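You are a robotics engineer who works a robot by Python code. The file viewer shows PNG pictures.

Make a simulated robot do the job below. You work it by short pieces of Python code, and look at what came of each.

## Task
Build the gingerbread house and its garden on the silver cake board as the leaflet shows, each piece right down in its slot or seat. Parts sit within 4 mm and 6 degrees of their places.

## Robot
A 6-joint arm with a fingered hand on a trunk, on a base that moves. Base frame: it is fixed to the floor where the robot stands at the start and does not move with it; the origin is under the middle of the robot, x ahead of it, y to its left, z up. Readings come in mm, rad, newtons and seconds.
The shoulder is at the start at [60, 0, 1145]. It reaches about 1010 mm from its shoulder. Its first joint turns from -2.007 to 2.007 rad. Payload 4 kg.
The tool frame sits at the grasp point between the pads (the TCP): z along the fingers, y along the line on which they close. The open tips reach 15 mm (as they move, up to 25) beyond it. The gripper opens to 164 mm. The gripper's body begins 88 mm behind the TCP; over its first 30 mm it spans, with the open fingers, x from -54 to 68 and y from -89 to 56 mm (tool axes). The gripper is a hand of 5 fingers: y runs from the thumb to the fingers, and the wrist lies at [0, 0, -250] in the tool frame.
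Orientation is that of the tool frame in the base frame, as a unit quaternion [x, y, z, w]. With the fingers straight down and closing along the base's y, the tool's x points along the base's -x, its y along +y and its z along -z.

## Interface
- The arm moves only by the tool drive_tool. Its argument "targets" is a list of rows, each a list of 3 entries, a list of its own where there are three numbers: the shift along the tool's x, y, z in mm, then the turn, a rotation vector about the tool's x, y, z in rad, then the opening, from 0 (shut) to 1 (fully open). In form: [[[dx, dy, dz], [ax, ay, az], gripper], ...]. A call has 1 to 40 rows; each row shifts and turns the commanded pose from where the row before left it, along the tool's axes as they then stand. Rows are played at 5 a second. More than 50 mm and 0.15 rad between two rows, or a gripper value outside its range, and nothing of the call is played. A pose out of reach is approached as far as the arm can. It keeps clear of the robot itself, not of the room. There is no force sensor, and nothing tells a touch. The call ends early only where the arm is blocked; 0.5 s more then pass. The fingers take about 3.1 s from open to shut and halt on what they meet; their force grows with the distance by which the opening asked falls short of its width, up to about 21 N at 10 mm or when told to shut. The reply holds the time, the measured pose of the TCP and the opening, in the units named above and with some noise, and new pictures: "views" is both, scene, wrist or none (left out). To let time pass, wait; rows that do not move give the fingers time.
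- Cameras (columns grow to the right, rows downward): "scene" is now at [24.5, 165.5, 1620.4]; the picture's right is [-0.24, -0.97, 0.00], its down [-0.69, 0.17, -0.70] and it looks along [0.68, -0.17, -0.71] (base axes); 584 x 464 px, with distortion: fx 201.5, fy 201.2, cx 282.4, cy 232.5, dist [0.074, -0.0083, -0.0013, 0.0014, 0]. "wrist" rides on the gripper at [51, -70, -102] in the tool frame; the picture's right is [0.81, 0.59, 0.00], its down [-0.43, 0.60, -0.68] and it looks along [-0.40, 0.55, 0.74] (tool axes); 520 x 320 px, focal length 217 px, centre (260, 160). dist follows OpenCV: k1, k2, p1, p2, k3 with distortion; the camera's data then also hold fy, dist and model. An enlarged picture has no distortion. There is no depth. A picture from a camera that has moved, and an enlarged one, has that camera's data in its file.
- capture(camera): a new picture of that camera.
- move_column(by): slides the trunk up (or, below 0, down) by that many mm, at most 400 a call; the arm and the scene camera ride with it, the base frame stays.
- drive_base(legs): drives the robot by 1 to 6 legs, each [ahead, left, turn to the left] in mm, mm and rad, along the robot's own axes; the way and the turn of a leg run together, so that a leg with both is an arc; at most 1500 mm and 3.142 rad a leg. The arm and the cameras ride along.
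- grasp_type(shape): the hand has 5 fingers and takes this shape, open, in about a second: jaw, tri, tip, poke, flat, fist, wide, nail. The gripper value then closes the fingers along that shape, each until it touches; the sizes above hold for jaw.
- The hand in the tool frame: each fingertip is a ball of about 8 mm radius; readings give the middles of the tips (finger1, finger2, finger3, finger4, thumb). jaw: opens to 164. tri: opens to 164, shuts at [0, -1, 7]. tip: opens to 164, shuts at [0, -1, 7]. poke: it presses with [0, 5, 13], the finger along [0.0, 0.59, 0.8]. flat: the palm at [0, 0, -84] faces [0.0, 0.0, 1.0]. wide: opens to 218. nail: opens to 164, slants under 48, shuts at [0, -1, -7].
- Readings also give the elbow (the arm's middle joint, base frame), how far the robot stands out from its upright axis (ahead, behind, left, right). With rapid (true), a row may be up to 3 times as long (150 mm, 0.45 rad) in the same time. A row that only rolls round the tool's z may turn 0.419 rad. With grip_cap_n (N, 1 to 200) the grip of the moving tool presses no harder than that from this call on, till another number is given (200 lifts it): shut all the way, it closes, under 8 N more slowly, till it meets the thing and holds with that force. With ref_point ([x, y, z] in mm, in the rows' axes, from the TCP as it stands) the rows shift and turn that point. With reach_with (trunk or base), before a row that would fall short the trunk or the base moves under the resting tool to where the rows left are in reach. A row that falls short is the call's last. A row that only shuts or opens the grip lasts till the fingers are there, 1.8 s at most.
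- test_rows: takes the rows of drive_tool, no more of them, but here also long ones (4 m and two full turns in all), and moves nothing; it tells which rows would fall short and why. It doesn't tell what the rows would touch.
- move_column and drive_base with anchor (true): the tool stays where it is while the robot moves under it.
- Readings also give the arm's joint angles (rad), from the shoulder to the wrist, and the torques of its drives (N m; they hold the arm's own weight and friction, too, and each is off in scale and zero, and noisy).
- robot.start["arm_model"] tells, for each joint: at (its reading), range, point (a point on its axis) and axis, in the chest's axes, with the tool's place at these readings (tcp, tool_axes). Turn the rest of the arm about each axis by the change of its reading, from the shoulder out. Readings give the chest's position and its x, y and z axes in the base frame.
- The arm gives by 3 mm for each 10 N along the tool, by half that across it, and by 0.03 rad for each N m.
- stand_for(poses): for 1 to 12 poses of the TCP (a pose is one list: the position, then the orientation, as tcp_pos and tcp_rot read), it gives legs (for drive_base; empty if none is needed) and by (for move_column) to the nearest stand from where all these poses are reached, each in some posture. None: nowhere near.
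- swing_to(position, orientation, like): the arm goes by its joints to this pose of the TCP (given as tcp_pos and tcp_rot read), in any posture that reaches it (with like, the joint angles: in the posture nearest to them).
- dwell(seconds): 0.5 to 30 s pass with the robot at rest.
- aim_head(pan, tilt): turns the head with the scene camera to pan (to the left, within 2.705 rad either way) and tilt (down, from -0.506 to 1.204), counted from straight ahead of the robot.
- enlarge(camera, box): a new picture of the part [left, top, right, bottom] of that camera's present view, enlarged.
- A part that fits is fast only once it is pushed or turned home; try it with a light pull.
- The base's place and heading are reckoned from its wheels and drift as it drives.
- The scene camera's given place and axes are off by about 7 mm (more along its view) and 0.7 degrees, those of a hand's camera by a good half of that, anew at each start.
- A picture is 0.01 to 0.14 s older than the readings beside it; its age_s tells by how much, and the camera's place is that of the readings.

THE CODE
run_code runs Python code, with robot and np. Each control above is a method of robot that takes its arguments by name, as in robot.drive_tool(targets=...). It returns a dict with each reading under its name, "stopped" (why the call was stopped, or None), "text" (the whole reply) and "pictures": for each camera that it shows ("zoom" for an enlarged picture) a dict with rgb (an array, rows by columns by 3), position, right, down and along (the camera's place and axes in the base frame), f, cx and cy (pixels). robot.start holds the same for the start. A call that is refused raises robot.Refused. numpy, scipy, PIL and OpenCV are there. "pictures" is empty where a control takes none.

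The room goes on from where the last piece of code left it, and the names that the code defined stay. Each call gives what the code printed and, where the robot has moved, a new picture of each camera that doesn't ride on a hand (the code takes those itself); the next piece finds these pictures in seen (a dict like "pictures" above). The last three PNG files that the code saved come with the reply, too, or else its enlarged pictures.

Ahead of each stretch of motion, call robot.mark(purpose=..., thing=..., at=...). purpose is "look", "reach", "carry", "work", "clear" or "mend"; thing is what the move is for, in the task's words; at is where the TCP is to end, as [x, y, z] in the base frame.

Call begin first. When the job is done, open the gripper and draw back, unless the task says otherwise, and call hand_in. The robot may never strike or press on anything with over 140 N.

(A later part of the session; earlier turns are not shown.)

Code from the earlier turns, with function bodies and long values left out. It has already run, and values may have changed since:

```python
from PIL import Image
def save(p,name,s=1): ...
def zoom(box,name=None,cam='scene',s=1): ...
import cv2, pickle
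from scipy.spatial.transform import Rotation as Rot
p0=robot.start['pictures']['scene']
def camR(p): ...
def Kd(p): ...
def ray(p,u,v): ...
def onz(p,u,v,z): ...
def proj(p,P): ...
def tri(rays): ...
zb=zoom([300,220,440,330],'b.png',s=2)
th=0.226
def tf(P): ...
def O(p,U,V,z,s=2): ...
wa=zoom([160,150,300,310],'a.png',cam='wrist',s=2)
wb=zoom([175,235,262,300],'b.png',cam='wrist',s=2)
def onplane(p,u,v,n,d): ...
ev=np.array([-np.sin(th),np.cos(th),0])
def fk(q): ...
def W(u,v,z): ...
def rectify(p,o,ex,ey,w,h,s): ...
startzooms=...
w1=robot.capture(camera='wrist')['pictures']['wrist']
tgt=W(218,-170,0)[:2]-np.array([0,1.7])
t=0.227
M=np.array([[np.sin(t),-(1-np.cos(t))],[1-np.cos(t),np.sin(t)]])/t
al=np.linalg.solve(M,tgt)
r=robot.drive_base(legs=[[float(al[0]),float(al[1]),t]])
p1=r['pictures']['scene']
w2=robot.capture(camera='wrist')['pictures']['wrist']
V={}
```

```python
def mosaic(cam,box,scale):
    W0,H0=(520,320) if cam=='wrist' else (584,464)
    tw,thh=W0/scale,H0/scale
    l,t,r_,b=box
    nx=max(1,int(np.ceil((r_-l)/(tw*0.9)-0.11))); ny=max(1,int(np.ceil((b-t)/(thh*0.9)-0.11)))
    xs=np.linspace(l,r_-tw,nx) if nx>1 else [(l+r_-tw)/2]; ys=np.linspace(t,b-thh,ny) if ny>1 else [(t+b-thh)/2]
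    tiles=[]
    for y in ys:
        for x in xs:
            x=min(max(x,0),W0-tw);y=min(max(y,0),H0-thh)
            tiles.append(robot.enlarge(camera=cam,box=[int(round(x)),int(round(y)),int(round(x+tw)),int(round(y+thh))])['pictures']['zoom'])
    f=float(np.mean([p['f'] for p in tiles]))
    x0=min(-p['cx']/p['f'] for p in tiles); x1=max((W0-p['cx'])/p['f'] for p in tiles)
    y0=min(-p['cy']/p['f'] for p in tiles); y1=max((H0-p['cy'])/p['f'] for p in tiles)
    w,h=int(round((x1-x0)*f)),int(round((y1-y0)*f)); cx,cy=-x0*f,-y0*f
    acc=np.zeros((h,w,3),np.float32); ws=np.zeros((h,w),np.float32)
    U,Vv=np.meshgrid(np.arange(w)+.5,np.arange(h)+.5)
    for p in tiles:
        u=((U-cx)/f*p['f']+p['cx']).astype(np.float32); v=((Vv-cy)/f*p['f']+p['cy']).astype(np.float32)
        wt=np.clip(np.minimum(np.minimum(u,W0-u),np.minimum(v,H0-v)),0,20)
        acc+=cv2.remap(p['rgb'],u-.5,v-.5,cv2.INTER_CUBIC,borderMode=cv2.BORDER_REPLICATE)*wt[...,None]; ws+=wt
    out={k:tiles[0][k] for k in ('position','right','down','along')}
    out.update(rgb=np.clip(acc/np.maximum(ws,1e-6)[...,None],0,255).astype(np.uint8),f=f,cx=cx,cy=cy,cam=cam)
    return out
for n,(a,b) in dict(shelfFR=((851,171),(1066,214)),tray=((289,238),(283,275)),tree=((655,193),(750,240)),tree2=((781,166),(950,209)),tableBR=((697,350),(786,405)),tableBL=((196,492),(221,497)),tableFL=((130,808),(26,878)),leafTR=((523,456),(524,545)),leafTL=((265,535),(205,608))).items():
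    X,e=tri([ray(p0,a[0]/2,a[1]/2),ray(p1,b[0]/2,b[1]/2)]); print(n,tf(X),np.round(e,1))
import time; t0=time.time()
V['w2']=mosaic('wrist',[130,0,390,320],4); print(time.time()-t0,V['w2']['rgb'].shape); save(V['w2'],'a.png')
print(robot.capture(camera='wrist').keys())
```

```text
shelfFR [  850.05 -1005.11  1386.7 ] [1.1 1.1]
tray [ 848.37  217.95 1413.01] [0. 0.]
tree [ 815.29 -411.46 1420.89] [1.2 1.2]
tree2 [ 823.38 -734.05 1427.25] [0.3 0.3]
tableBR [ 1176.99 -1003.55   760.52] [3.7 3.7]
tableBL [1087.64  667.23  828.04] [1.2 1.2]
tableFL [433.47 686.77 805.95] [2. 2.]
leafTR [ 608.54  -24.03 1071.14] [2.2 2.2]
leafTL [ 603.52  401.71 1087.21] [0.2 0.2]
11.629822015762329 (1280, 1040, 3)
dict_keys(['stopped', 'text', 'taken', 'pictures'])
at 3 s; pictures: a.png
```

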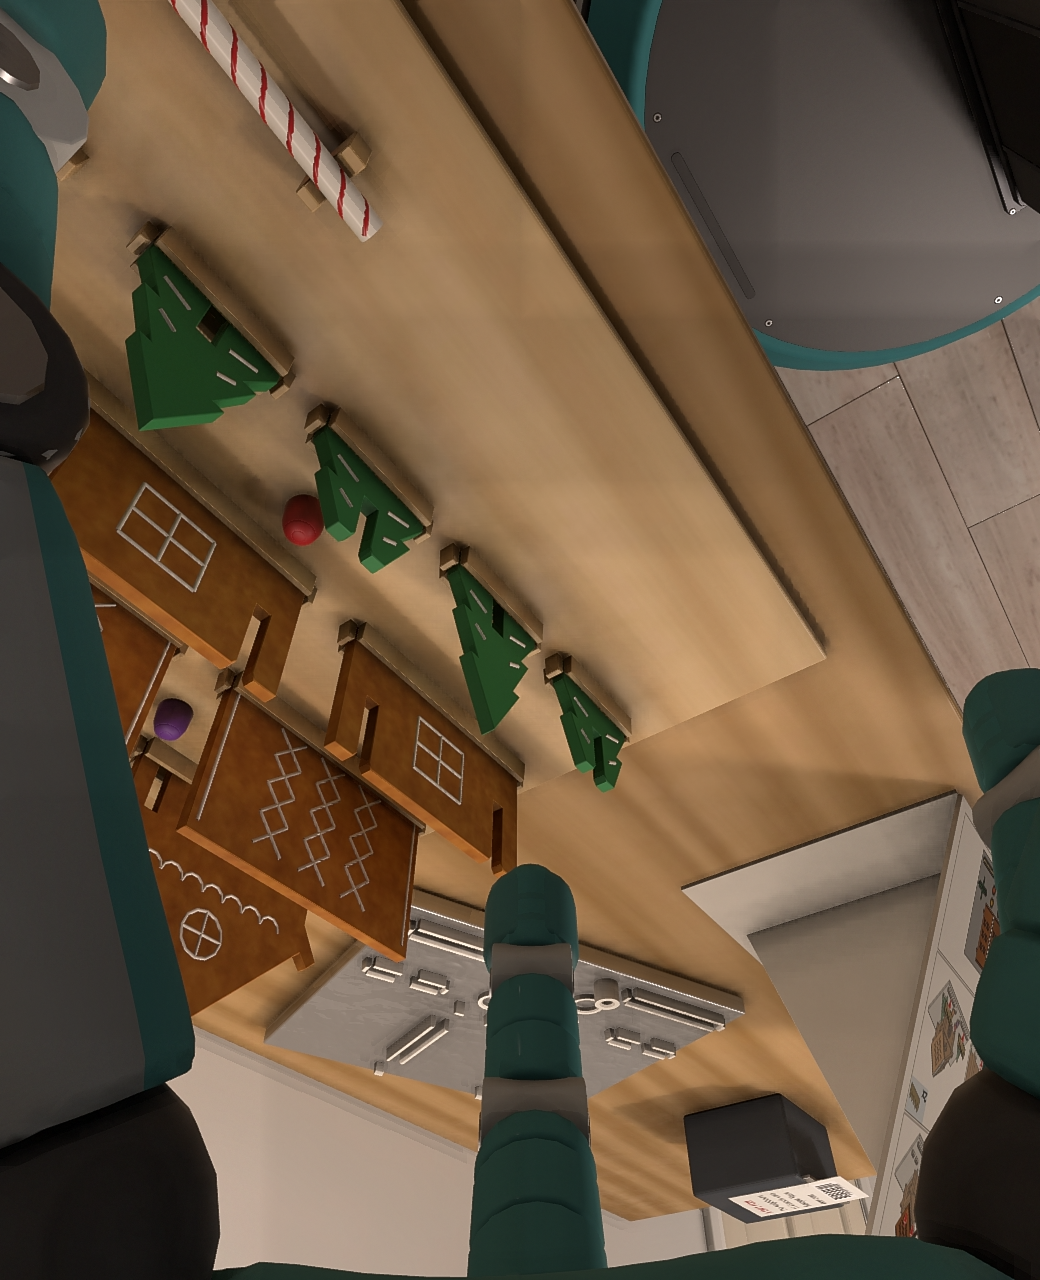

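```python
from scipy.optimize import least_squares
for k in ('s1_board','s1_rackL','s1_rackR'): V[k]['cam']='scene'
for k in ('r1','r2','r3','zs','zr','zl'): V['s0_'+k]=dict(startzooms[k],cam='scene',stand=0)
V['s0_zb']=dict(zb,cam='scene',stand=0); V['w0_b']=dict(wb,cam='wrist',stand=0); V['w0_a']=dict(wa,cam='wrist',stand=0)
V['p0']=dict(p0,cam='scene',stand=0); V['p1']=dict(p1,cam='scene')
OBS={
'w1c':{'s1_rackL':(466,644),'w2':(440,759),'s0_r1':(512,676),'s0_r3':(256,287)},
'w1TL':{'s1_rackL':(421,626),'w2':(462,802),'s0_r1':(467,663)},
'w1BR':{'s1_rackL':(512,661),'w2':(418,718),'s0_r1':(556,689)},
'w2c':{'s1_rackL':(914,547),'w2':(169,536),'s0_r1':(908,525),'s1_rackR':(394,609)},
'w2TR':{'s1_rackL':(972,512),'w2':(118,528),'s0_r1':(955,479)},
'w2BL':{'s1_rackL':(857,583),'w2':(215,544),'s0_r1':(861,573)},
'g1c':{'s1_rackL':(345,225),'w2':(201,935),'s0_r1':(316,317)},
'g2c':{'s1_rackL':(798,140),'s0_r1':(731,181)},
'r1TLf':{'s1_rackL':(216,418),'w2':(403,961),'s0_r1':(238,495)},
'r1TRf':{'s1_rackL':(619,339),'w2':(185,836),'s0_r1':(603,370)},
'rackFL':{'w2':(826,657),'s0_r3':(302,844),'w0_a':(518,171),'p1':(634,663)},
'bB':{'s1_board':(719,181),'w2':(265,1042),'s0_zs':(630,228)},
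'bL':{'s1_board':(51,494),'s0_zs':(88,566)},
'bR':{'s1_board':(1053,572),'s0_zs':(1002,470),'w0_b':(167,148)},
'stopBR':{'s1_board':(528,285),'w2':(379,1072),'s0_zs':(482,329),'w0_b':(352,471)},
'stopBL':{'s1_board':(301,390),'s0_zs':(302,441),'w0_b':(602,500)},
'caneR':{'s1_board':(742,673),'w0_b':(532,275)},
'ringBR':{'s1_board':(671,566),'w0_b':(484,313)},
'ringBL':{'s1_board':(522,646),'w0_b':(655,337)},
'shelfFR':{'p0':(851,171),'p1':(1066,214)},'tray':{'p0':(289,238),'p1':(283,275)},'tree':{'p0':(655,193),'p1':(750,240)},
'tableBR':{'p0':(697,350),'p1':(786,405)},'tableBL':{'p0':(196,492),'p1':(221,497)},'tableFL':{'p0':(130,808),'p1':(26,878)},
'leafTR':{'s0_zl':(952,24),'s1_board':(794,674)},'leafTL':{'s0_zl':(20,334),'p1':(205,608)},
'leafBR':{'s0_zl':(1094,524),'p1':(549,703),'w2':(958,792),'w0_a':(734,255)},
}
SC={k:2 for k in V}; SC['w2']=1
CAL=dict(scene=np.zeros(6),wrist=np.zeros(6),base=np.zeros(3))
def campose(p,cal=None,d=None):
    cal=cal or CAL
    if '_R' not in p: p['_R']=camR(p)
    R=p['_R']; t=np.array(p['position'],float); c=cal[p['cam']]
    if d is None: d=p.get('d')
    if d is not None: c=c+d
    t=t+R@c[:3]; R=R@Rot.from_rotvec(c[3:]*1e-3).as_matrix()
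    if p.get('stand')==0:
        b=cal['base']; Rz=Rot.from_rotvec([0,0,b[2]*1e-3]).as_matrix(); R=Rz@R; t=Rz@t+np.array([b[0],b[1],0])
    return R,t
def cproj(p,P,cal=None,d=None):
    R,t=campose(p,cal,d); X=(np.atleast_2d(P)-t)@R
    if 'dist' in p:
        K,dd=Kd(p); return cv2.projectPoints(X,np.zeros(3),np.zeros(3),K,dd)[0][:,0,:]
    return X[:,:2]/X[:,2:]*p['f']+np.array([p['cx'],p['cy']])
def cor(p):
    R,t=campose(p); q=dict(p); q.update(position=t,right=R[:,0],down=R[:,1],along=R[:,2]); return q
def cray(p,u,v): return ray(cor(p),u,v)
def BA():
    names=list(OBS); X0=np.array([tri([cray(V[k],u/SC[k],v/SC[k]) for k,(u,v) in OBS[n].items()])[0] for n in names])
    def unpack(x): return dict(scene=x[:6],wrist=x[6:12],base=x[12:15]),dict(zip(names,x[15:].reshape(-1,3)))
    def res(x):
        cal,P=unpack(x); r=[x[:3]/[5,5,9],x[3:6]/9,x[6:9]/3,x[9:12]/5,x[12:15]/[10,10,10]]
        for n in names:
            for k,(u,v) in OBS[n].items():
                r.append((cproj(V[k],P[n],cal)[0]-np.array([u,v])/SC[k])/(0.6 if k!='w2' else 1.0))
        for a,b in [('w1c','w2c'),('g1c','g2c'),('r1TLf','r1TRf'),('bB','bL'),('bB','bR'),('stopBR','stopBL'),('tableBR','tableBL'),('tableFL','tableBL'),('leafTR','leafTL'),('ringBR','ringBL')]:
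            r.append([(P[a][2]-P[b][2])/0.3])
        return np.concatenate(r)
    x0=np.concatenate([CAL['scene'],CAL['wrist'],CAL['base'],X0.ravel()])
    s=least_squares(res,x0,loss='soft_l1'); cal,P=unpack(s.x); CAL.update(cal)
    cov=np.linalg.inv(s.jac.T@s.jac); print(CAL,'\nsd',np.sqrt(np.diag(cov))[:18])
    for n in names: print(n,tf(P[n]),{k:np.round(cproj(V[k],P[n])[0]*SC[k]-np.array(o),1).tolist() for k,o in OBS[n].items()})
    return P
PT=BA()
```

```text
{'scene': array([ -0.35,  -2.99,  -2.78,  -4.01, -10.57,   3.95]), 'wrist': array([ 0.4 , -0.59,  0.47,  0.67, -0.11, -0.22]), 'base': array([ 7.45, -1.38, -0.11])} 
sd [4.43 3.64 6.42 2.1  4.67 3.77 2.88 2.99 2.85 2.97 3.89 3.81 3.63 1.77 1.04 3.9  3.83 4.96]
w1c [ 644.15 -259.09  894.43] {'s1_rackL': [-0.0, -0.8], 'w2': [-0.6, 1.2], 's0_r1': [0.1, 0.9], 's0_r3': [0.5, 1.1]}
w1TL [ 645.09 -240.9   909.03] {'s1_rackL': [-1.1, 2.4], 'w2': [-3.0, 0.8], 's0_r1': [1.0, -0.1]}
w1BR [ 643.3  -277.8   880.07] {'s1_rackL': [0.1, -4.3], 'w2': [1.0, -0.5], 's0_r1': [-0.0, 0.4]}
w2c [ 644.46 -426.94  894.43] {'s1_rackL': [0.0, 0.3], 'w2': [-0.3, 0.4], 's0_r1': [0.2, 1.0], 's1_rackR': [0.0, -0.5]}
w2TR [ 644.65 -444.74  909.6 ] {'s1_rackL': [-0.2, 0.4], 'w2': [-0.7, 0.7], 's0_r1': [0.4, 0.9]}
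w2BL [ 643.94 -408.73  879.25] {'s1_rackL': [-0.3, -0.5], 'w2': [0.5, -0.5], 's0_r1': [0.2, -0.4]}
g1c [ 797.2  -263.26  941.6 ] {'s1_rackL': [0.2, -1.0], 'w2': [0.8, -0.6], 's0_r1': [-0.1, -0.0]}
g2c [ 797.46 -446.03  941.59] {'s1_rackL': [0.1, 0.4], 's0_r1': [-0.2, -0.4]}
r1TLf [ 717.81 -189.33  948.63] {'s1_rackL': [1.9, -1.0], 'w2': [4.4, -0.6], 's0_r1': [-1.2, -0.2]}
r1TRf [ 718.09 -336.76  948.65] {'s1_rackL': [-0.3, -0.6], 'w2': [2.0, -9.4], 's0_r1': [0.1, -2.4]}
rackFL [ 466.06 -171.51  853.3 ] {'w2': [0.1, -0.0], 's0_r3': [-0.2, 0.3], 'w0_a': [-3.5, 0.5], 'p1': [-0.3, 2.5]}
bB [1025.77  -25.91  861.82] {'s1_board': [2.2, -0.6], 'w2': [0.9, 0.5], 's0_zs': [-0.8, 0.4]}
bL [911.46 257.   861.78] {'s1_board': [-0.4, 1.0], 's0_zs': [0.3, -2.8]}
bR [ 782.79 -121.84  861.92] {'s1_board': [0.0, 0.6], 's0_zs': [-2.7, 1.8], 'w0_b': [-2.5, -0.0]}
stopBR [974.38  62.2  870.04] {'s1_board': [0.6, -1.2], 'w2': [0.9, 0.5], 's0_zs': [-0.1, 0.4], 'w0_b': [0.2, -0.0]}
stopBL [936.43 156.86 870.1 ] {'s1_board': [1.2, -0.2], 's0_zs': [-1.7, 0.7], 'w0_b': [-0.2, -0.2]}
caneR [754.05   1.   877.6 ] {'s1_board': [-0.4, 0.7], 'w0_b': [-0.7, 0.2]}
ringBR [816.24  20.78 866.45] {'s1_board': [-0.1, 0.4], 'w0_b': [-0.3, 0.3]}
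ringBL [793.04  79.11 866.49] {'s1_board': [0.3, -0.9], 'w0_b': [0.8, -0.5]}
shelfFR [ 822.99 -948.42 1391.7 ] {'p0': [2.1, -1.1], 'p1': [-0.7, 0.5]}
tray [ 837.38  219.51 1422.59] {'p0': [0.2, 0.6], 'p1': [-0.2, -0.6]}
tree [ 814.97 -403.04 1421.36] {'p0': [0.3, 0.1], 'p1': [-0.2, -0.1]}
tableBR [1072.6  -873.2   850.41] {'p0': [-0.2, -1.6], 'p1': [0.1, 0.9]}
tableBL [1073.25  669.56  850.41] {'p0': [-0.5, 1.0], 'p1': [0.8, -0.5]}
tableFL [422.54 670.08 850.41] {'p0': [-0.1, -0.4], 'p1': [-0.0, 0.3]}
leafTR [ 593.64  -13.05 1106.8 ] {'s0_zl': [-0.3, -1.2], 's1_board': [0.1, 0.4]}
leafTL [ 594.54  400.45 1106.83] {'s0_zl': [-0.1, 0.4], 'p1': [0.6, -0.9]}
leafBR [445.12 -13.83 849.52] {'s0_zl': [-0.6, -0.0], 'p1': [0.0, -0.9], 'w2': [1.0, 0.4], 'w0_a': [-2.1, -2.8]}
at 3 s; pictures: none, as the robot has not moved
```

```python
from PIL import ImageDraw
def rect(p,o,ex,ey,xr,yr,s,grid=10,lab=True):
    # picture of the plane o+x*ex+y*ey, y upward
    w=int((xr[1]-xr[0])*s);h=int((yr[1]-yr[0])*s)
    X,Y=np.meshgrid(xr[0]+(np.arange(w)+.5)/s,yr[1]-(np.arange(h)+.5)/s)
    P=np.array(o)+X[...,None]*np.array(ex)+Y[...,None]*np.array(ey)
    uv=cproj(p,P.reshape(-1,3)).reshape(h,w,2).astype(np.float32)-0.5
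    im=Image.fromarray(cv2.remap(p['rgb'],uv[...,0],uv[...,1],cv2.INTER_CUBIC)); d=ImageDraw.Draw(im,'RGBA')
    if grid:
        for x in np.arange(np.ceil(xr[0]/grid)*grid,xr[1],grid):
            d.line([((x-xr[0])*s,0),((x-xr[0])*s,h)],fill=(0,255,255,60))
            if lab: d.text(((x-xr[0])*s+2,2),'%d'%x,fill=(255,255,0,255))
        for y in np.arange(np.ceil(yr[0]/grid)*grid,yr[1],grid):
            d.line([(0,(yr[1]-y)*s),(w,(yr[1]-y)*s)],fill=(0,255,255,60))
            if lab: d.text((2,(yr[1]-y)*s-11),'%d'%y,fill=(255,255,0,255))
    return np.array(im)
ez=np.array([0,0,1.])
bx=PT['bB']-PT['bL']; bx[2]=0; print(np.linalg.norm(bx)); bx/=np.linalg.norm(bx); by=np.cross(ez,bx)
print('yaw',np.degrees(np.arctan2(by[1],by[0])-th), np.linalg.norm(PT['bB']-PT['bR']),(PT['bB']-PT['bR'])@bx)
bo=(PT['bL']+PT['bR'])/2; print(bo)
save(rect(V['s1_board'],bo+ez*8,bx,by,(-160,160),(-140,140),4),'a.png')
a=rect(V['s0_r1'],W(798,-263,854),-ev,ez,(-90,90),(-5,125),6)
b=rect(V['s1_rackL'],W(798,-263,854),-ev,ez,(-90,90),(-5,125),6)
save(np.vstack([a,b]),'b.png')
a=rect(V['s0_r1'],W(644.8,-259,854),-ev,ez,(-90,90),(-5,80),6)
b=rect(V['w2'],W(644.8,-259,854),-ev,ez,(-90,90),(-5,80),6)
c=rect(V['s1_rackL'],W(644.8,-259,854),-ev,ez,(-90,90),(-5,80),6)
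save(np.vstack([a,b,c]),'c.png')
```

```text
305.13440590015136
yaw 22.00168021771634 261.2279407480135 2.0873867204490226
[810.44 255.68 861.85]
at 3 s; pictures: a.png, b.png, c.png
```

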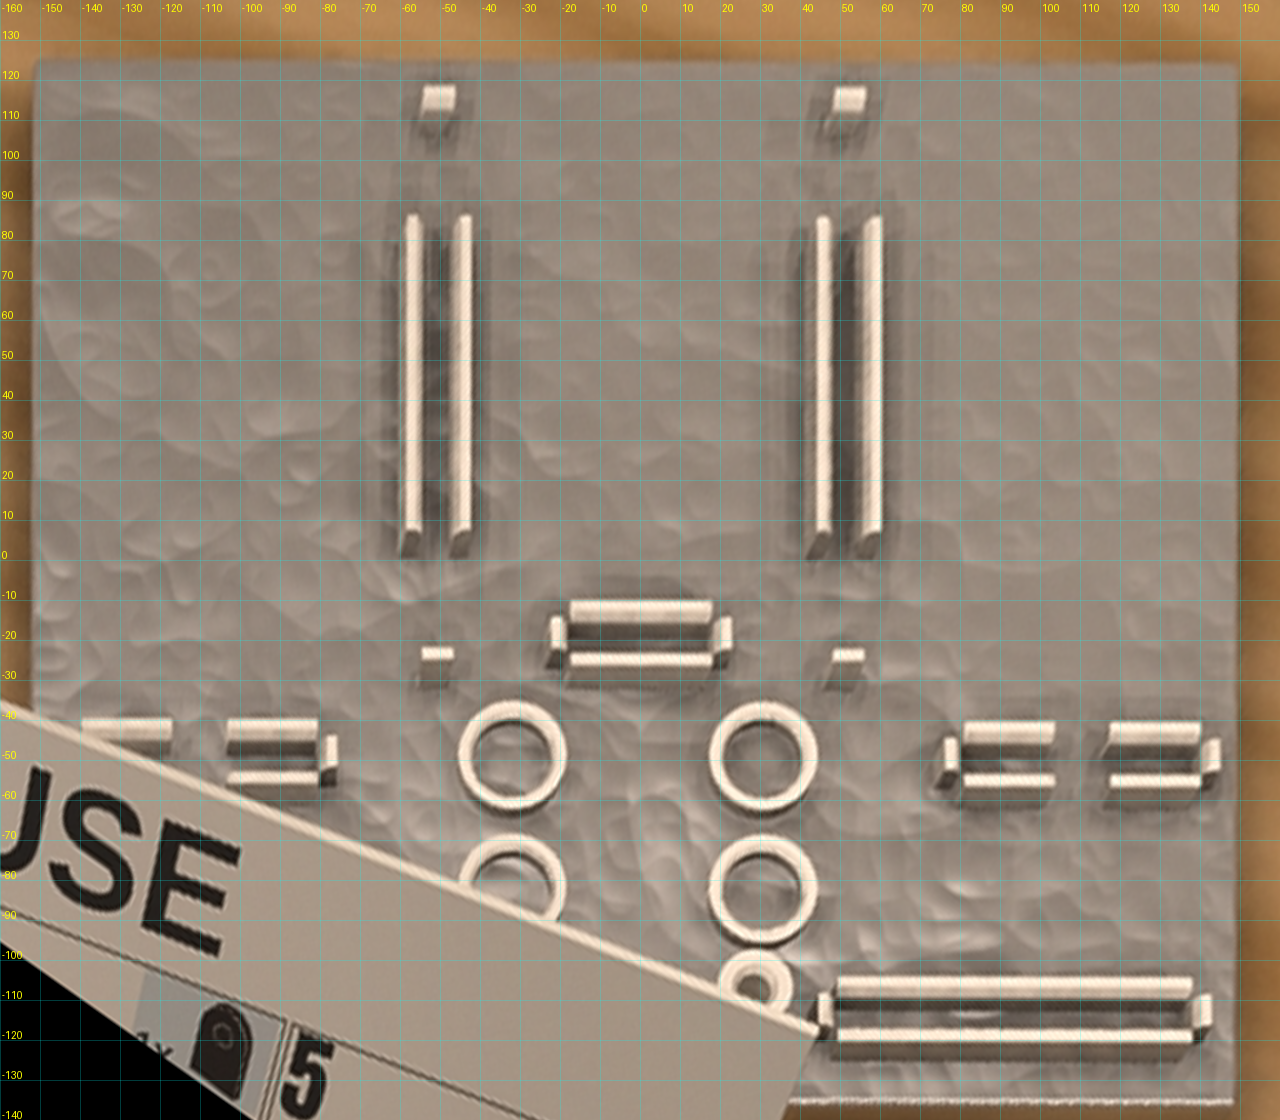

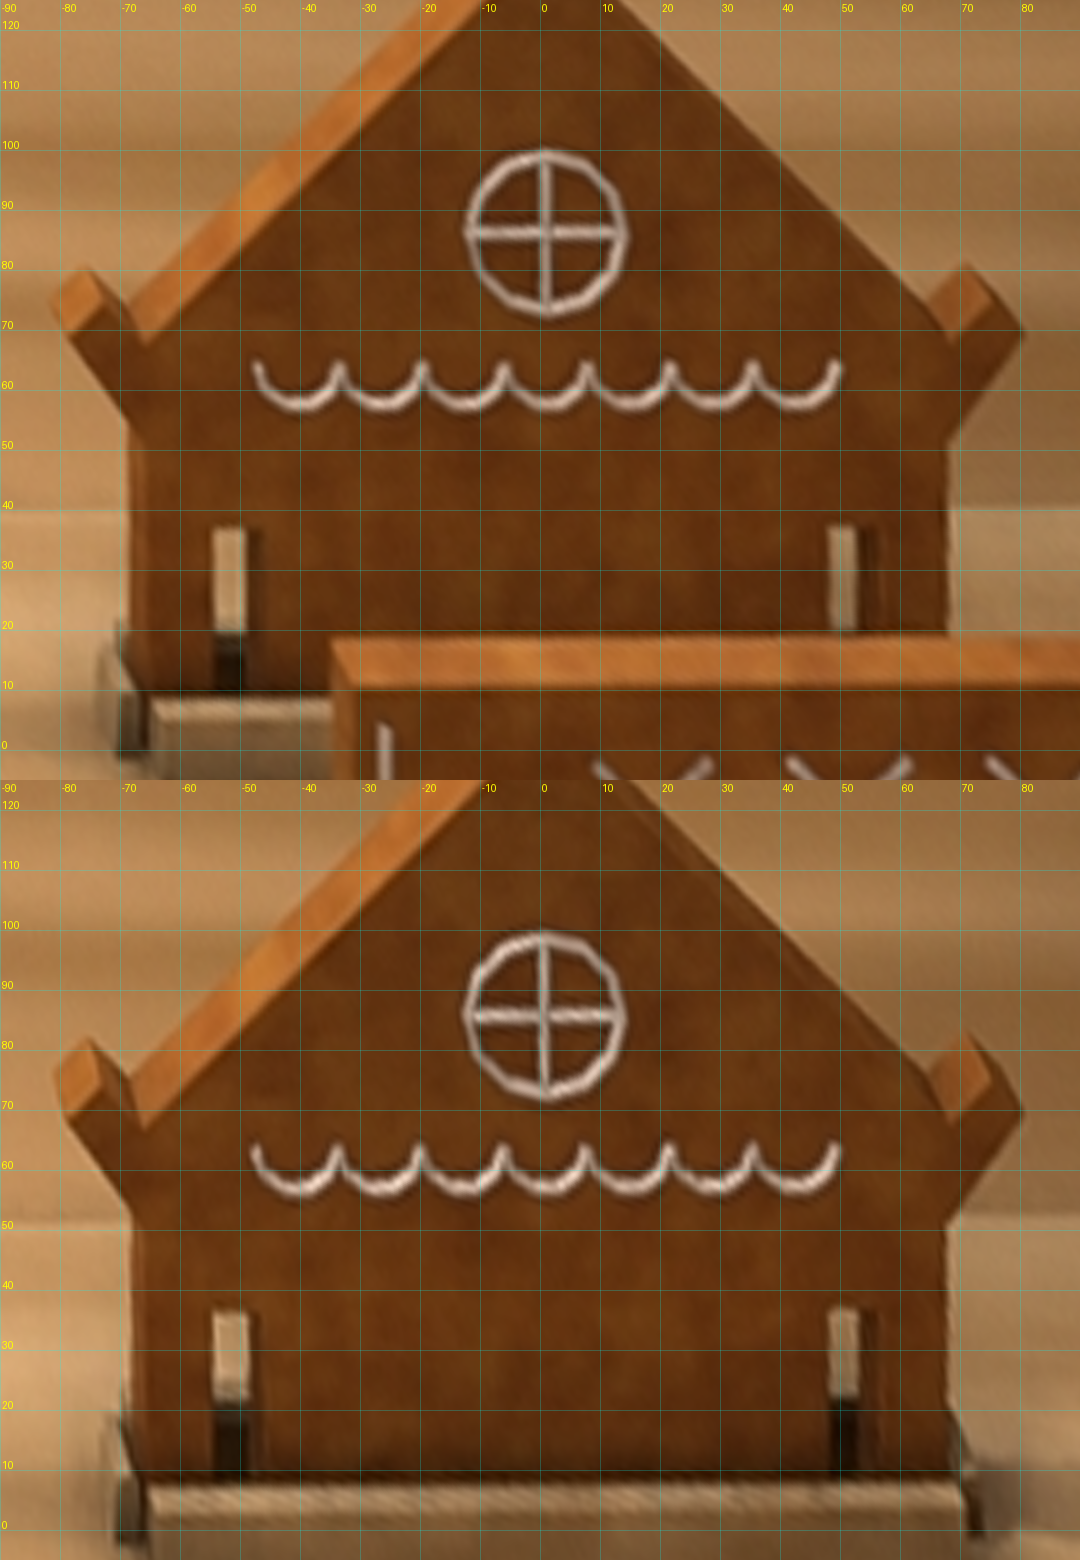

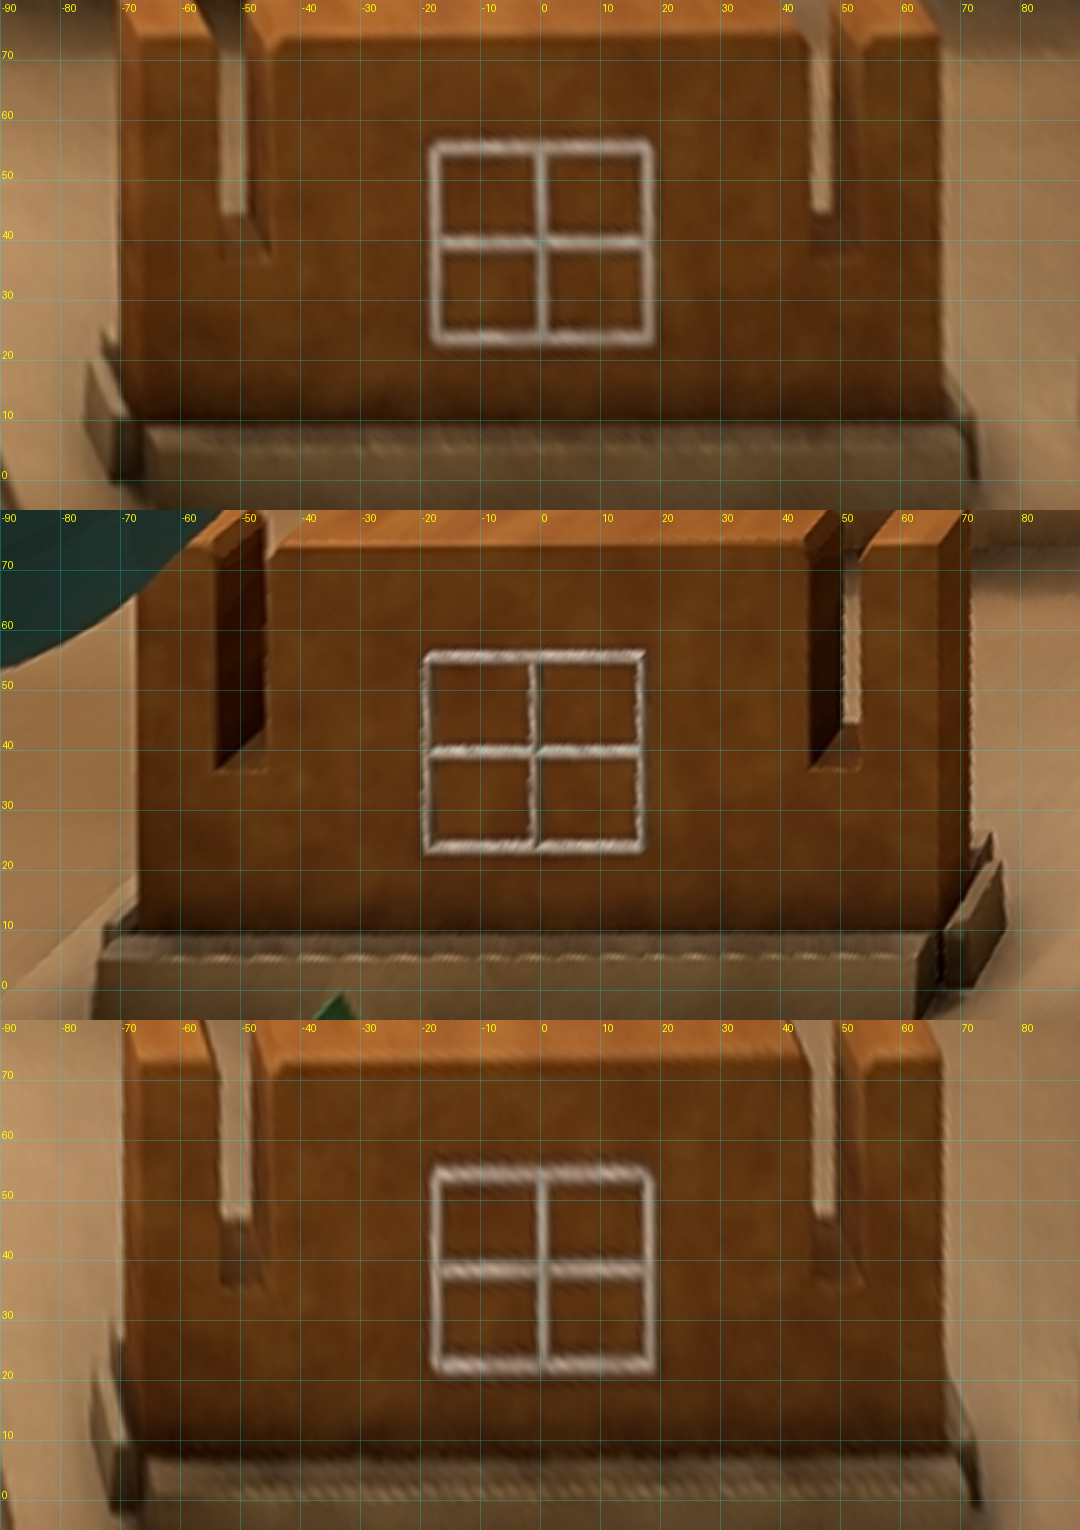

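```python
def stack(ims,axis=0):
    if axis==0:
        w=max(i.shape[1] for i in ims); return np.vstack([np.pad(i,((0,0),(0,w-i.shape[1]),(0,0))) for i in ims])
    h=max(i.shape[0] for i in ims); return np.hstack([np.pad(i,((0,h-i.shape[0]),(0,0),(0,0))) for i in ims])
V['w2full']=dict(w2,cam='wrist')
a=rect(V['s0_r3'],W(573,-350,854),-ev,ez,(-165,165),(-5,95),4)
b=rect(V['w2'],W(573,-350,854),-ev,ez,(-165,165),(-5,95),4)
c=rect(V['s0_r1'],W(720,-263,854),-ev,ez,(-90,240),(-5,145),4)
save(stack([a,b,c]),'a.png')
a=rect(V['s0_r2'],W(650,-590,854),-ev,ez,(-60,60),(-5,50),6)
b=rect(V['s0_r2'],W(722,-608,854),-ev,ez,(-40,40),(-5,65),6)
b2=rect(V['s1_rackR'],W(722,-608,854),-ev,ez,(-40,40),(-5,65),6)
c=rect(V['s0_r2'],W(800,-600,854),-ev,ez,(-50,50),(-5,85),6)
c2=rect(V['s1_rackR'],W(800,-600,854),-ev,ez,(-50,50),(-5,85),6)
save(stack([a,stack([b,b2],1),stack([c,c2],1)]),'b.png')
```

```text
at 3 s; pictures: a.png, b.png
```

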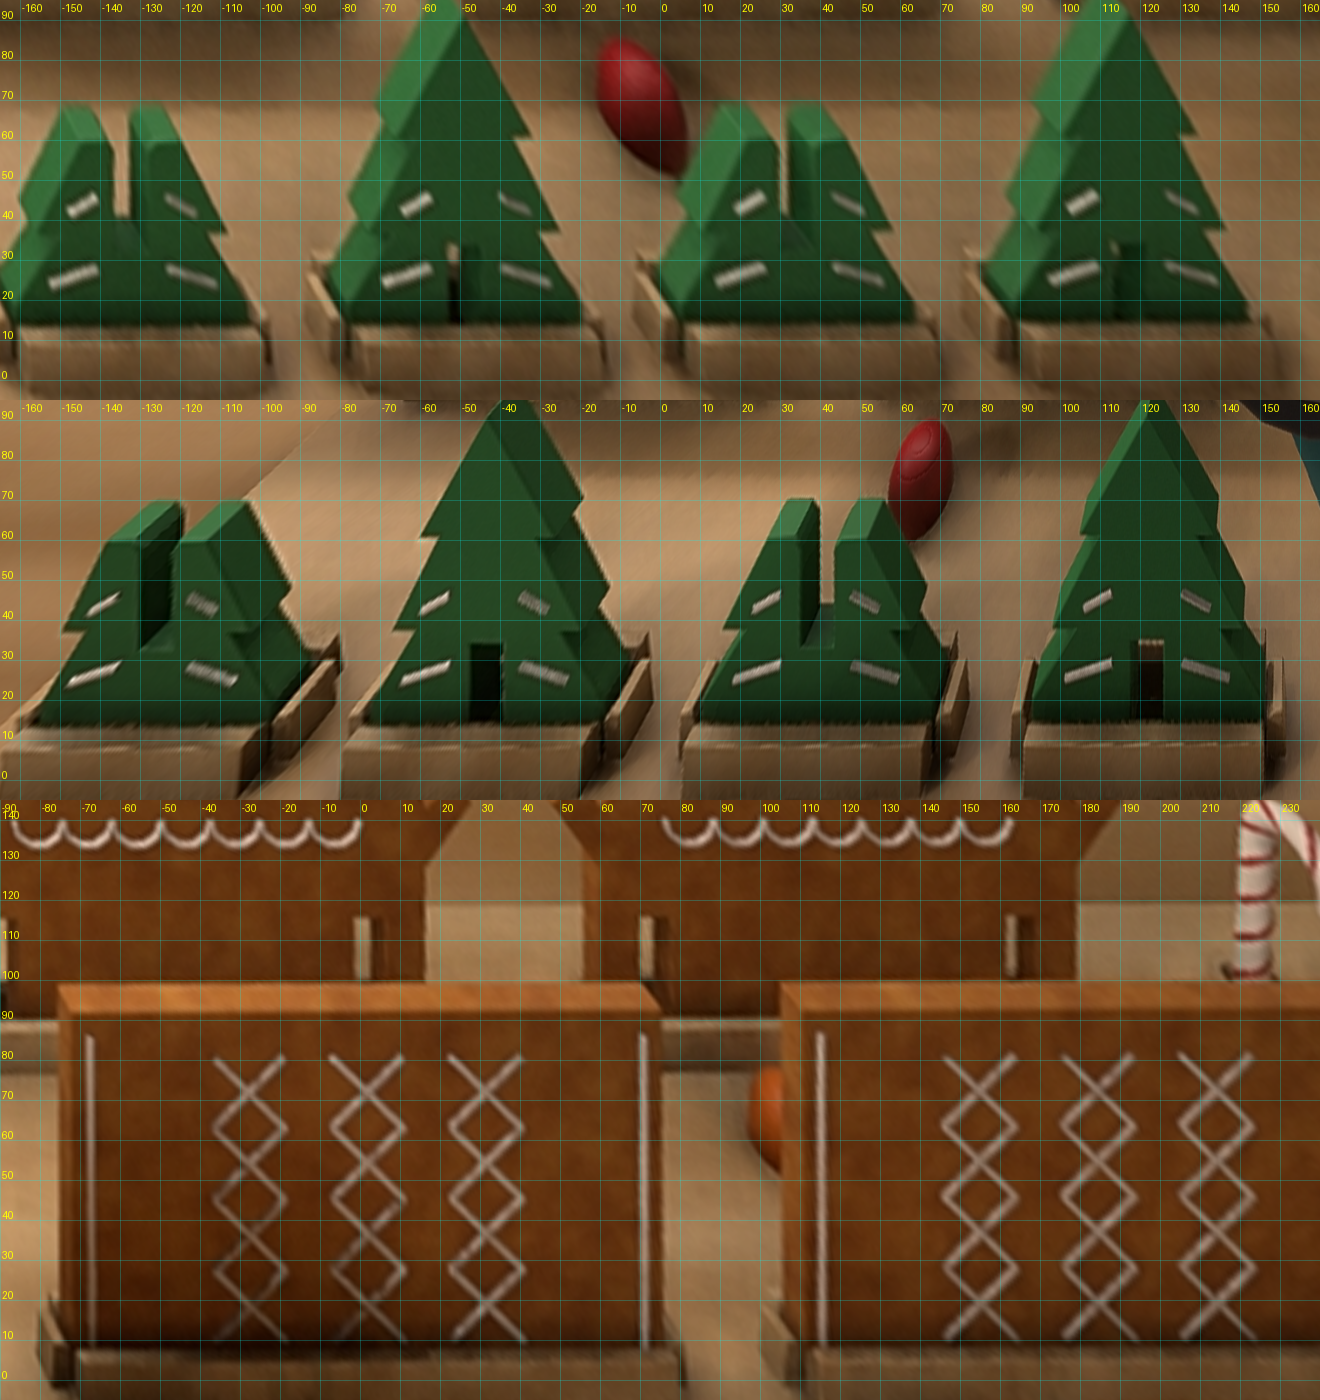

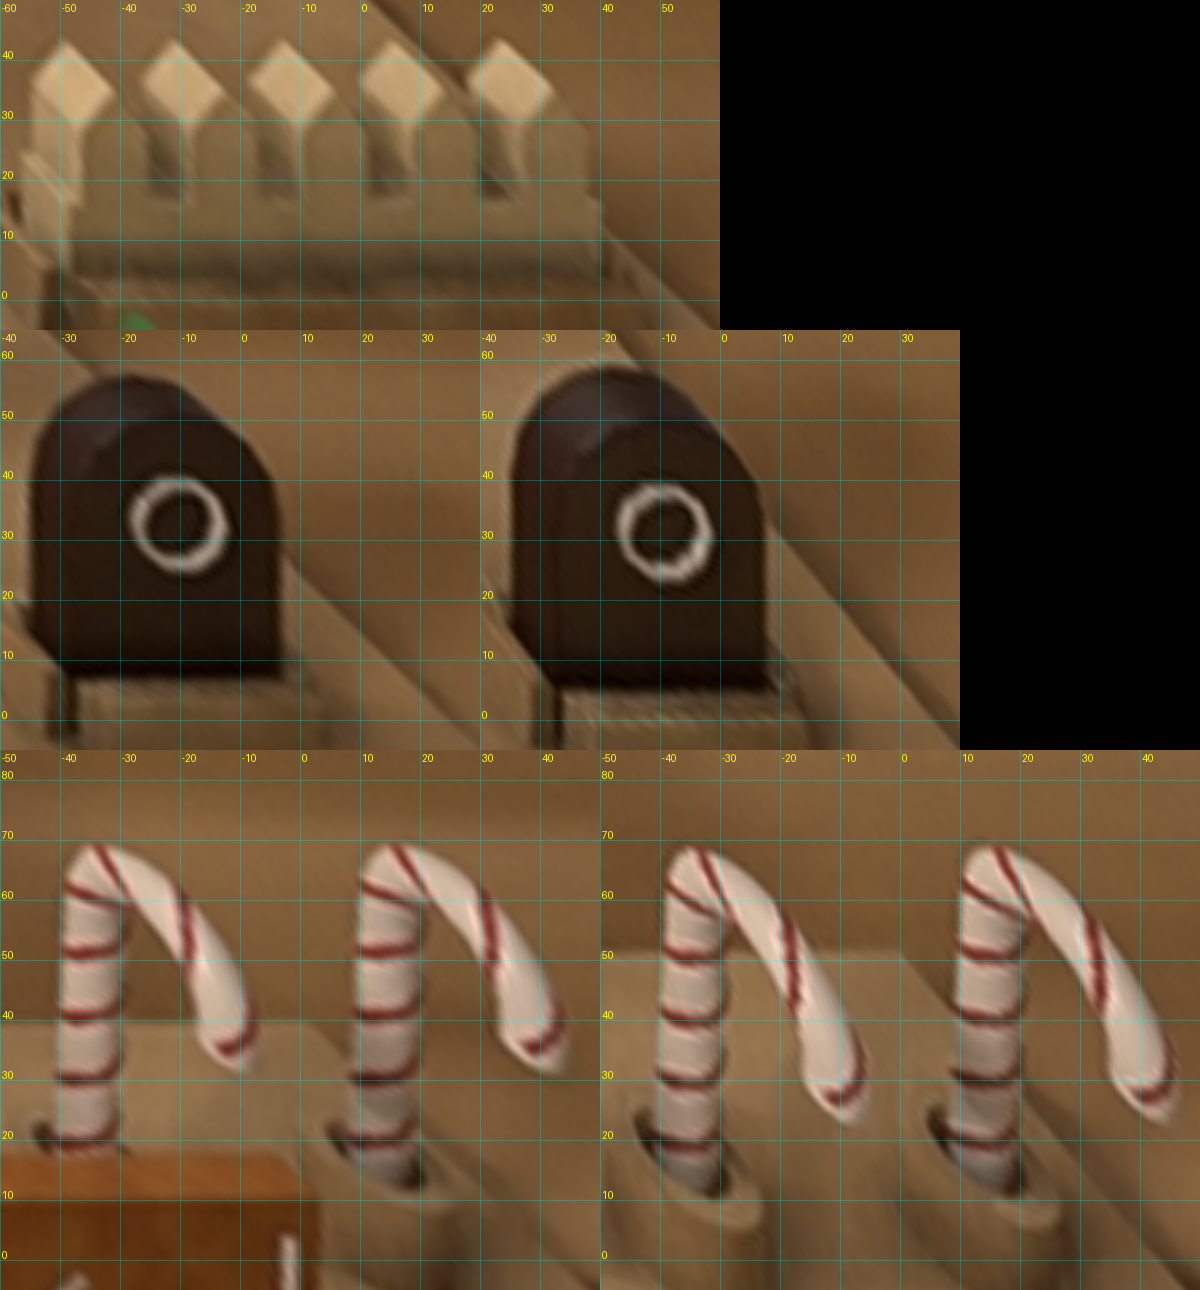

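```python
lib=r'''
import numpy as np, cv2
from scipy.spatial.transform import Rotation as Rot, Slerp
from scipy.optimize import least_squares
def H(R,t):
    T=np.eye(4);T[:3,:3]=R;T[:3,3]=t;return T
def inv(T): return H(T[:3,:3].T,-T[:3,:3].T@T[:3,3])
def app(T,P): return np.asarray(P,float)@T[:3,:3].T+T[:3,3]
def rv(v): return Rot.from_rotvec(np.asarray(v,float)).as_matrix()
def Rz(d): return rv([0,0,np.radians(d)])
def Rx(d): return rv([np.radians(d),0,0])
def Ry(d): return rv([0,np.radians(d),0])
def Tr(x,y,z): return H(np.eye(3),[x,y,z])
def Ro(R): return H(R,[0,0,0])
def D6(d): return H(rv(np.asarray(d[3:6])*1e-3),d[:3])
def to6(T): return np.r_[T[:3,3],Rot.from_matrix(T[:3,:3]).as_rotvec()*1e3]
RD=np.diag([-1.,1,-1])   # fingers down, y along +y
TAB=H(rv([0,0,th]),[0,0,0])
def down(psi): return rv([0,0,th])@Rz(psi-90)@RD
ST={}
def upd(r):
    ST['r']=r; ST['T']=H(Rot.from_quat(r['tcp_rot']).as_matrix(),r['tcp_pos']); ST['q']=np.array(r['joint angles'])
    ST['chest']=H(np.array(r['chest axes']).T,r['chest position']); ST['tips']=np.array(r['fingertips'])
    return r
def ik(T,qs):
    Tc=inv(ST['chest'])@T; idx=[0,1,3,4,5,6]
    def f(x):
        q=np.zeros(7);q[idx]=x; E=inv(fk(q)[0])@Tc; e=to6(E); return np.r_[e[:3],e[3:]*0.2]
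    s=least_squares(f,np.array(qs)[idx],method='lm'); q=np.zeros(7);q[idx]=s.x
    return q,np.linalg.norm(s.fun)
def armpts(q): return app(ST['chest'],fk(q)[1])
def path(T0,wps,g0,vmax=42,wmax=0.135,acc=14):
    # wps: dicts T, g(optional), r (blend radius), v (max mm per row on the leg that ends there)
    Ts=[T0]+[w['T'] for w in wps]; gs=[g0]
    for w in wps: gs.append(w.get('g',gs[-1]))
    P=np.array([T[:3,3] for T in Ts]); Rs=Rot.from_matrix([T[:3,:3] for T in Ts]); n=len(wps)
    ang=[(Rs[i].inv()*Rs[i+1]).magnitude() for i in range(n)]
    Ls=np.array([max(np.linalg.norm(P[i+1]-P[i]),ang[i]*vmax/wmax,1e-3) for i in range(n)])
    S=np.r_[0,np.cumsum(Ls)]; sl=Slerp(S,Rs)
    s=np.linspace(0,S[-1],max(int(S[-1]*2),20)+1)
    pos=np.array([np.interp(s,S,P[:,k]) for k in range(3)]).T; R=sl(s); g=np.interp(s,S,gs); Q=R.as_quat()
    for i in range(1,n):
        r=min(wps[i-1].get('r',0),Ls[i-1]*0.499 if i>1 else Ls[0]*.95,Ls[i]*0.499 if i<n-1 else Ls[i]*.95)
        if r<=0: continue
        m=np.abs(s-S[i])<r; t=((s[m]-S[i]+r)/(2*r))[:,None]
        a=P[i]+(P[i-1]-P[i])*r/Ls[i-1]; b=P[i]+(P[i+1]-P[i])*r/Ls[i]
        pos[m]=(1-t)**2*a+2*t*(1-t)*P[i]+t**2*b
        ra=(Rs[i].inv()*sl(S[i]-r)).as_rotvec(); rb=(Rs[i].inv()*sl(min(S[i]+r,S[-1]))).as_rotvec()
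        Q[m]=(Rs[i]*Rot.from_rotvec((1-t)**2*ra+t**2*rb)).as_quat()
    R=Rot.from_quat(Q); ds=s[1]-s[0]
    v=np.array([wps[min(np.searchsorted(S,x,side='left')-1,n-1) if x>0 else 0].get('v',vmax) for x in s],float)
    v[0]=min(v[0],acc*0.5); v[-1]=min(v[-1],acc*0.3)
    for i in range(1,n):
        if wps[i-1].get('r',0)<=0: j=np.argmin(abs(s-S[i])); v[j]=min(v[j],wps[i-1].get('vc',6))
    for i in range(1,len(s)): v[i]=min(v[i],np.sqrt(v[i-1]**2+2*acc*ds))
    for i in range(len(s)-2,-1,-1): v[i]=min(v[i],np.sqrt(v[i+1]**2+2*acc*ds))
    t=np.r_[0,np.cumsum(ds/(0.5*(v[1:]+v[:-1])))]; N=max(1,int(np.ceil(t[-1])))
    sk=np.interp(np.arange(1,N+1)*t[-1]/N,t,s); sl2=Slerp(s,R)
    return [(H(sl2(min(x,s[-1])).as_matrix(),[np.interp(x,s,pos[:,k]) for k in range(3)]),float(np.interp(x,s,g))) for x in sk]
def rows_of(T0,seq):
    rows=[];T=T0
    for Tn,g in seq:
        d=to6(inv(T)@Tn); rows.append([[round(float(x),3) for x in d[:3]],[round(float(x)*1e-3,6) for x in d[3:]],round(float(g),4)]); T=Tn
    return rows
def tabpose(T):
    X=inv(TAB)@T; y=X[:3,1]; return 'uvz %s psi %.2f z-axis %s'%(np.round(X[:3,3],1),np.degrees(np.arctan2(y[1],y[0])),np.round(X[:3,2],3))
def mark(purpose,thing,T): robot.mark(purpose=purpose,thing=thing,at=[round(float(x),1) for x in T[:3,3]])
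def play(seq,T0=None,quiet=False,**kw):
    rows=rows_of(ST['T'] if T0 is None else T0,seq)
    for i in range(0,len(rows),40):
        r=upd(robot.drive_tool(targets=rows[i:i+40],**kw))
        if r['stopped']: print('STOPPED',r['stopped']); break
    ST['g']=seq[-1][1]
    if not quiet: print('t',r['time'],len(rows),'rows;',tabpose(ST['T']),'err',np.round(to6(inv(seq[-1][0])@ST['T']),1),'open',r['opening'],'chest z',r['chest position'][2])
    return r
'''
exec(lib)
r=upd(robot.drive_base(legs=[[0,0,0]])) if False else None
r=robot.test_rows(targets=[[[0,0,0],[0,0,0],1]]); print(r)
```

```text
{'stopped': None, 'text': 'every row is in reach\nfingertips at the last pose, as now bent (base frame): [[451.0, -385.0, 1083.0], [484.0, -264.0, 1065.0], [587.0, -240.0, 1065.0], [671.0, -333.0, 1083.0], [573.0, -410.0, 1065.0]]', 'every row is in reach': '', 'fingertips at the last pose, as now bent (base frame)': [[451.0, -385.0, 1083.0], [484.0, -264.0, 1065.0], [587.0, -240.0, 1065.0], [671.0, -333.0, 1083.0], [573.0, -410.0, 1065.0]], 'pictures': {}}
at 3 s; pictures: scene
```

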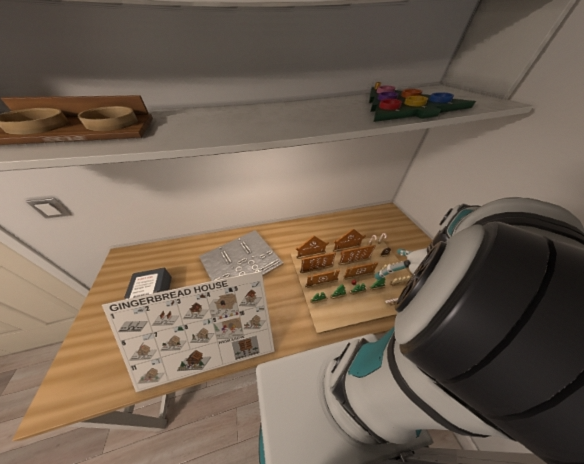

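```python
upd({'tcp_pos':[552.3,-322.2,1072.1],'tcp_rot':[-0.1163,0.9932,0.0001,0.0],'joint angles':[0.97,-0.215,0,2.33,0,1.026,-2.541],'chest axes':[[0.9729,0.2312,-0.0003],[-0.2312,0.9729,-0.0002],[0.0002,0.0002,1.0]],'chest position':[251.0,-115.7,1144.5],'fingertips':[[113.1,-37.2,-11.2],[52.3,73.1,6.6],[-53.4,72.6,7.0],[-112.6,-37.0,-10.9],[0.0,-89.8,6.5]]}); ST['g']=1.0
print(to6(inv(ST['T'])@ST['chest']@fk(ST['q'])[0]))
BRD=H(np.array([bx,by,ez]).T,bo)@Tr(-0.6,0,0)@Ro(Rz(-0.15))
def bdown(psi): return BRD[:3,:3]@Rz(psi-90)@RD     # psi from board X
def chk(T,name='',qs=None):
    q,e=ik(T,[0,0.6,0,1.3,0,1.2,0] if qs is None else qs); P=app(inv(TAB),armpts(q))
    print(name,'q',q,'e %.1f'%e,'elbow',P[3].round(),'fore',P[4].round(),'wrist',P[5].round()); return q
chk(H(down(0),W(648,-259,922)),'wall1')
chk(H(down(0),W(801,-263,970)),'gab1')
chk(H(down(0),W(801,-446,1010)),'gab2 lift')
chk(H(down(0),W(790,-615,910)),'cane')
chk(H(down(0),W(577,-220,900)),'tree')
chk(H(bdown(180),app(BRD,[-51,45,68])),'wallL')
chk(H(bdown(90),app(BRD,[0,94,118])),'gabBack')
chk(H(bdown(90),app(BRD,[0,94,118+90])),'gabBack high')
chk(H(bdown(90),app(BRD,[-93,-112,30])),'fenceL')
print(app(inv(TAB)@BRD,[[0,94,0],[-93,-112,0],[0,-18,0]]))
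```

```text
[-0.49 -1.15  0.36  0.62 -0.04 -0.39]
wall1 q [ 0.25  0.22  0.    2.31  0.    0.61 -0.24] e 0.0 elbow [ 391. -196. 1480.] fore [ 494. -221. 1397.] wrist [ 648. -259. 1172.]
gab1 q [ 0.19  0.46  0.    1.79  0.    0.89 -0.18] e 0.0 elbow [ 467. -203. 1443.] fore [ 590. -225. 1393.] wrist [ 801. -263. 1220.]
gab2 lift q [ 0.49  0.56  0.    1.52  0.    1.06 -0.49] e 0.0 elbow [ 473. -272. 1424.] fore [ 589. -334. 1394.] wrist [ 801. -446. 1260.]
cane q [ 0.72  0.93  0.    1.15  0.    1.06 -0.72] e 0.0 elbow [ 510. -370. 1323.] fore [ 609. -457. 1294.] wrist [ 790. -615. 1160.]
tree q [ 0.18  0.12  0.    2.54 -0.    0.48 -0.17] e 0.0 elbow [ 358. -183. 1490.] fore [ 452. -198. 1394.] wrist [ 577. -220. 1150.]
wallL q [-0.46  1.96  0.   -0.82 -0.    2.   -1.48] e 0.0 elbow [557. -27. 976.] fore [ 647.   19. 1065.] wrist [ 870.  132. 1180.]
gabBack q [-0.39  0.97  0.    0.91 -0.    1.27  0.01] e 0.0 elbow [ 567.  -49. 1313.] fore [ 692.    3. 1312.] wrist [ 934.  103. 1230.]
gabBack high q [-0.39  0.92  0.    0.77 -0.    1.45  0.01] e 0.0 elbow [ 559.  -52. 1328.] fore [ 682.   -1. 1352.] wrist [ 934.  103. 1320.]
fenceL q [-0.57  0.56  0.    1.87 -0.    0.71  0.2 ] e 0.0 elbow [ 463.  -48. 1423.] fore [ 558.   15. 1350.] wrist [ 708.  113. 1142.]
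[[934.15 103.12 861.85]
 [708.33 112.77 861.85]
 [830.19  61.44 861.85]]
at 3 s; pictures: none, as the robot has not moved
```

```python
T=H(down(0),W(648,-259,985))
mark('reach','side wall',T)
seq=path(ST['T'],[dict(T=H(down(20),W(625,-285,1050)),g=0.4,r=60),dict(T=T,g=0.22)],ST['g'])
r=play(seq); print(r['text']); print(r['tcp_rot'],r['tcp_pos'])
def shot(name,cam,box=None,scale=None):
    if box is None: p=dict(robot.capture(camera=cam)['pictures'][cam],cam=cam)
    else: p=mosaic(cam,box,scale)
    p['T']=ST['T'].copy(); p['tips']=ST['tips'].copy(); p['q']=ST['q'].copy(); p['pose']=ST['r'].get('time'); V[name]=p; return p
p=shot('w3','wrist',[87,0,433,320],3); save(p,'a.png')
print(to6(inv(ST['T'])@H(camR(p),p['position'])))
```

```text
t 7.1 14 rows; uvz [ 647.2 -260.3  984.8] psi -0.13 z-axis [ 0.  0. -1.] err [-1.3 -0.8  0.2 -0.3  2.8  2.2] open 37.1 chest z 1144.6
time: 7.1
tcp_pos: [689.1, -108.6, 984.8]
tcp_rot: [0.624, 0.782, 0.001, -0.001]
opening: 37.1
shape: tri
fingertips: [[112.7, -36.2, -9.5], [15.2, 19.9, 6.2], [-14.8, 20.2, 6.4], [-111.5, -35.4, -10.3], [0.6, -25.9, 5.5]]
joint angles: [0.255, 0.079, 0.0, 2.279, 0.003, 0.785, -0.248]
joint torques: [0.84, -15.1, 0.27, -9.17, -0.06, 0.15, -0.12]
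elbow: [373.5, -103.6, 1494.3]
joints allow a turn about the tool's z of: [3.142, -2.618]
trunk travel left (down, up): [-673.0, 317.0]
robot x, y, heading: [247.4, -114.1, 0.236]
stands out: [489.0, 348.0, 308.0, 313.0]
chest position: [250.5, -115.2, 1144.6]
chest axes: [[0.9729, 0.2311, -0.0008], [-0.2311, 0.9729, -0.0005], [0.0006, 0.0007, 1.0]]
head pan, tilt: [-0.237, 0.791]
[0.624, 0.782, 0.001, -0.001] [689.1, -108.6, 984.8]
[  51.22  -71.45 -101.68 -716.22 -234.75  599.41]
at 7 s; pictures: scene, a.png
```

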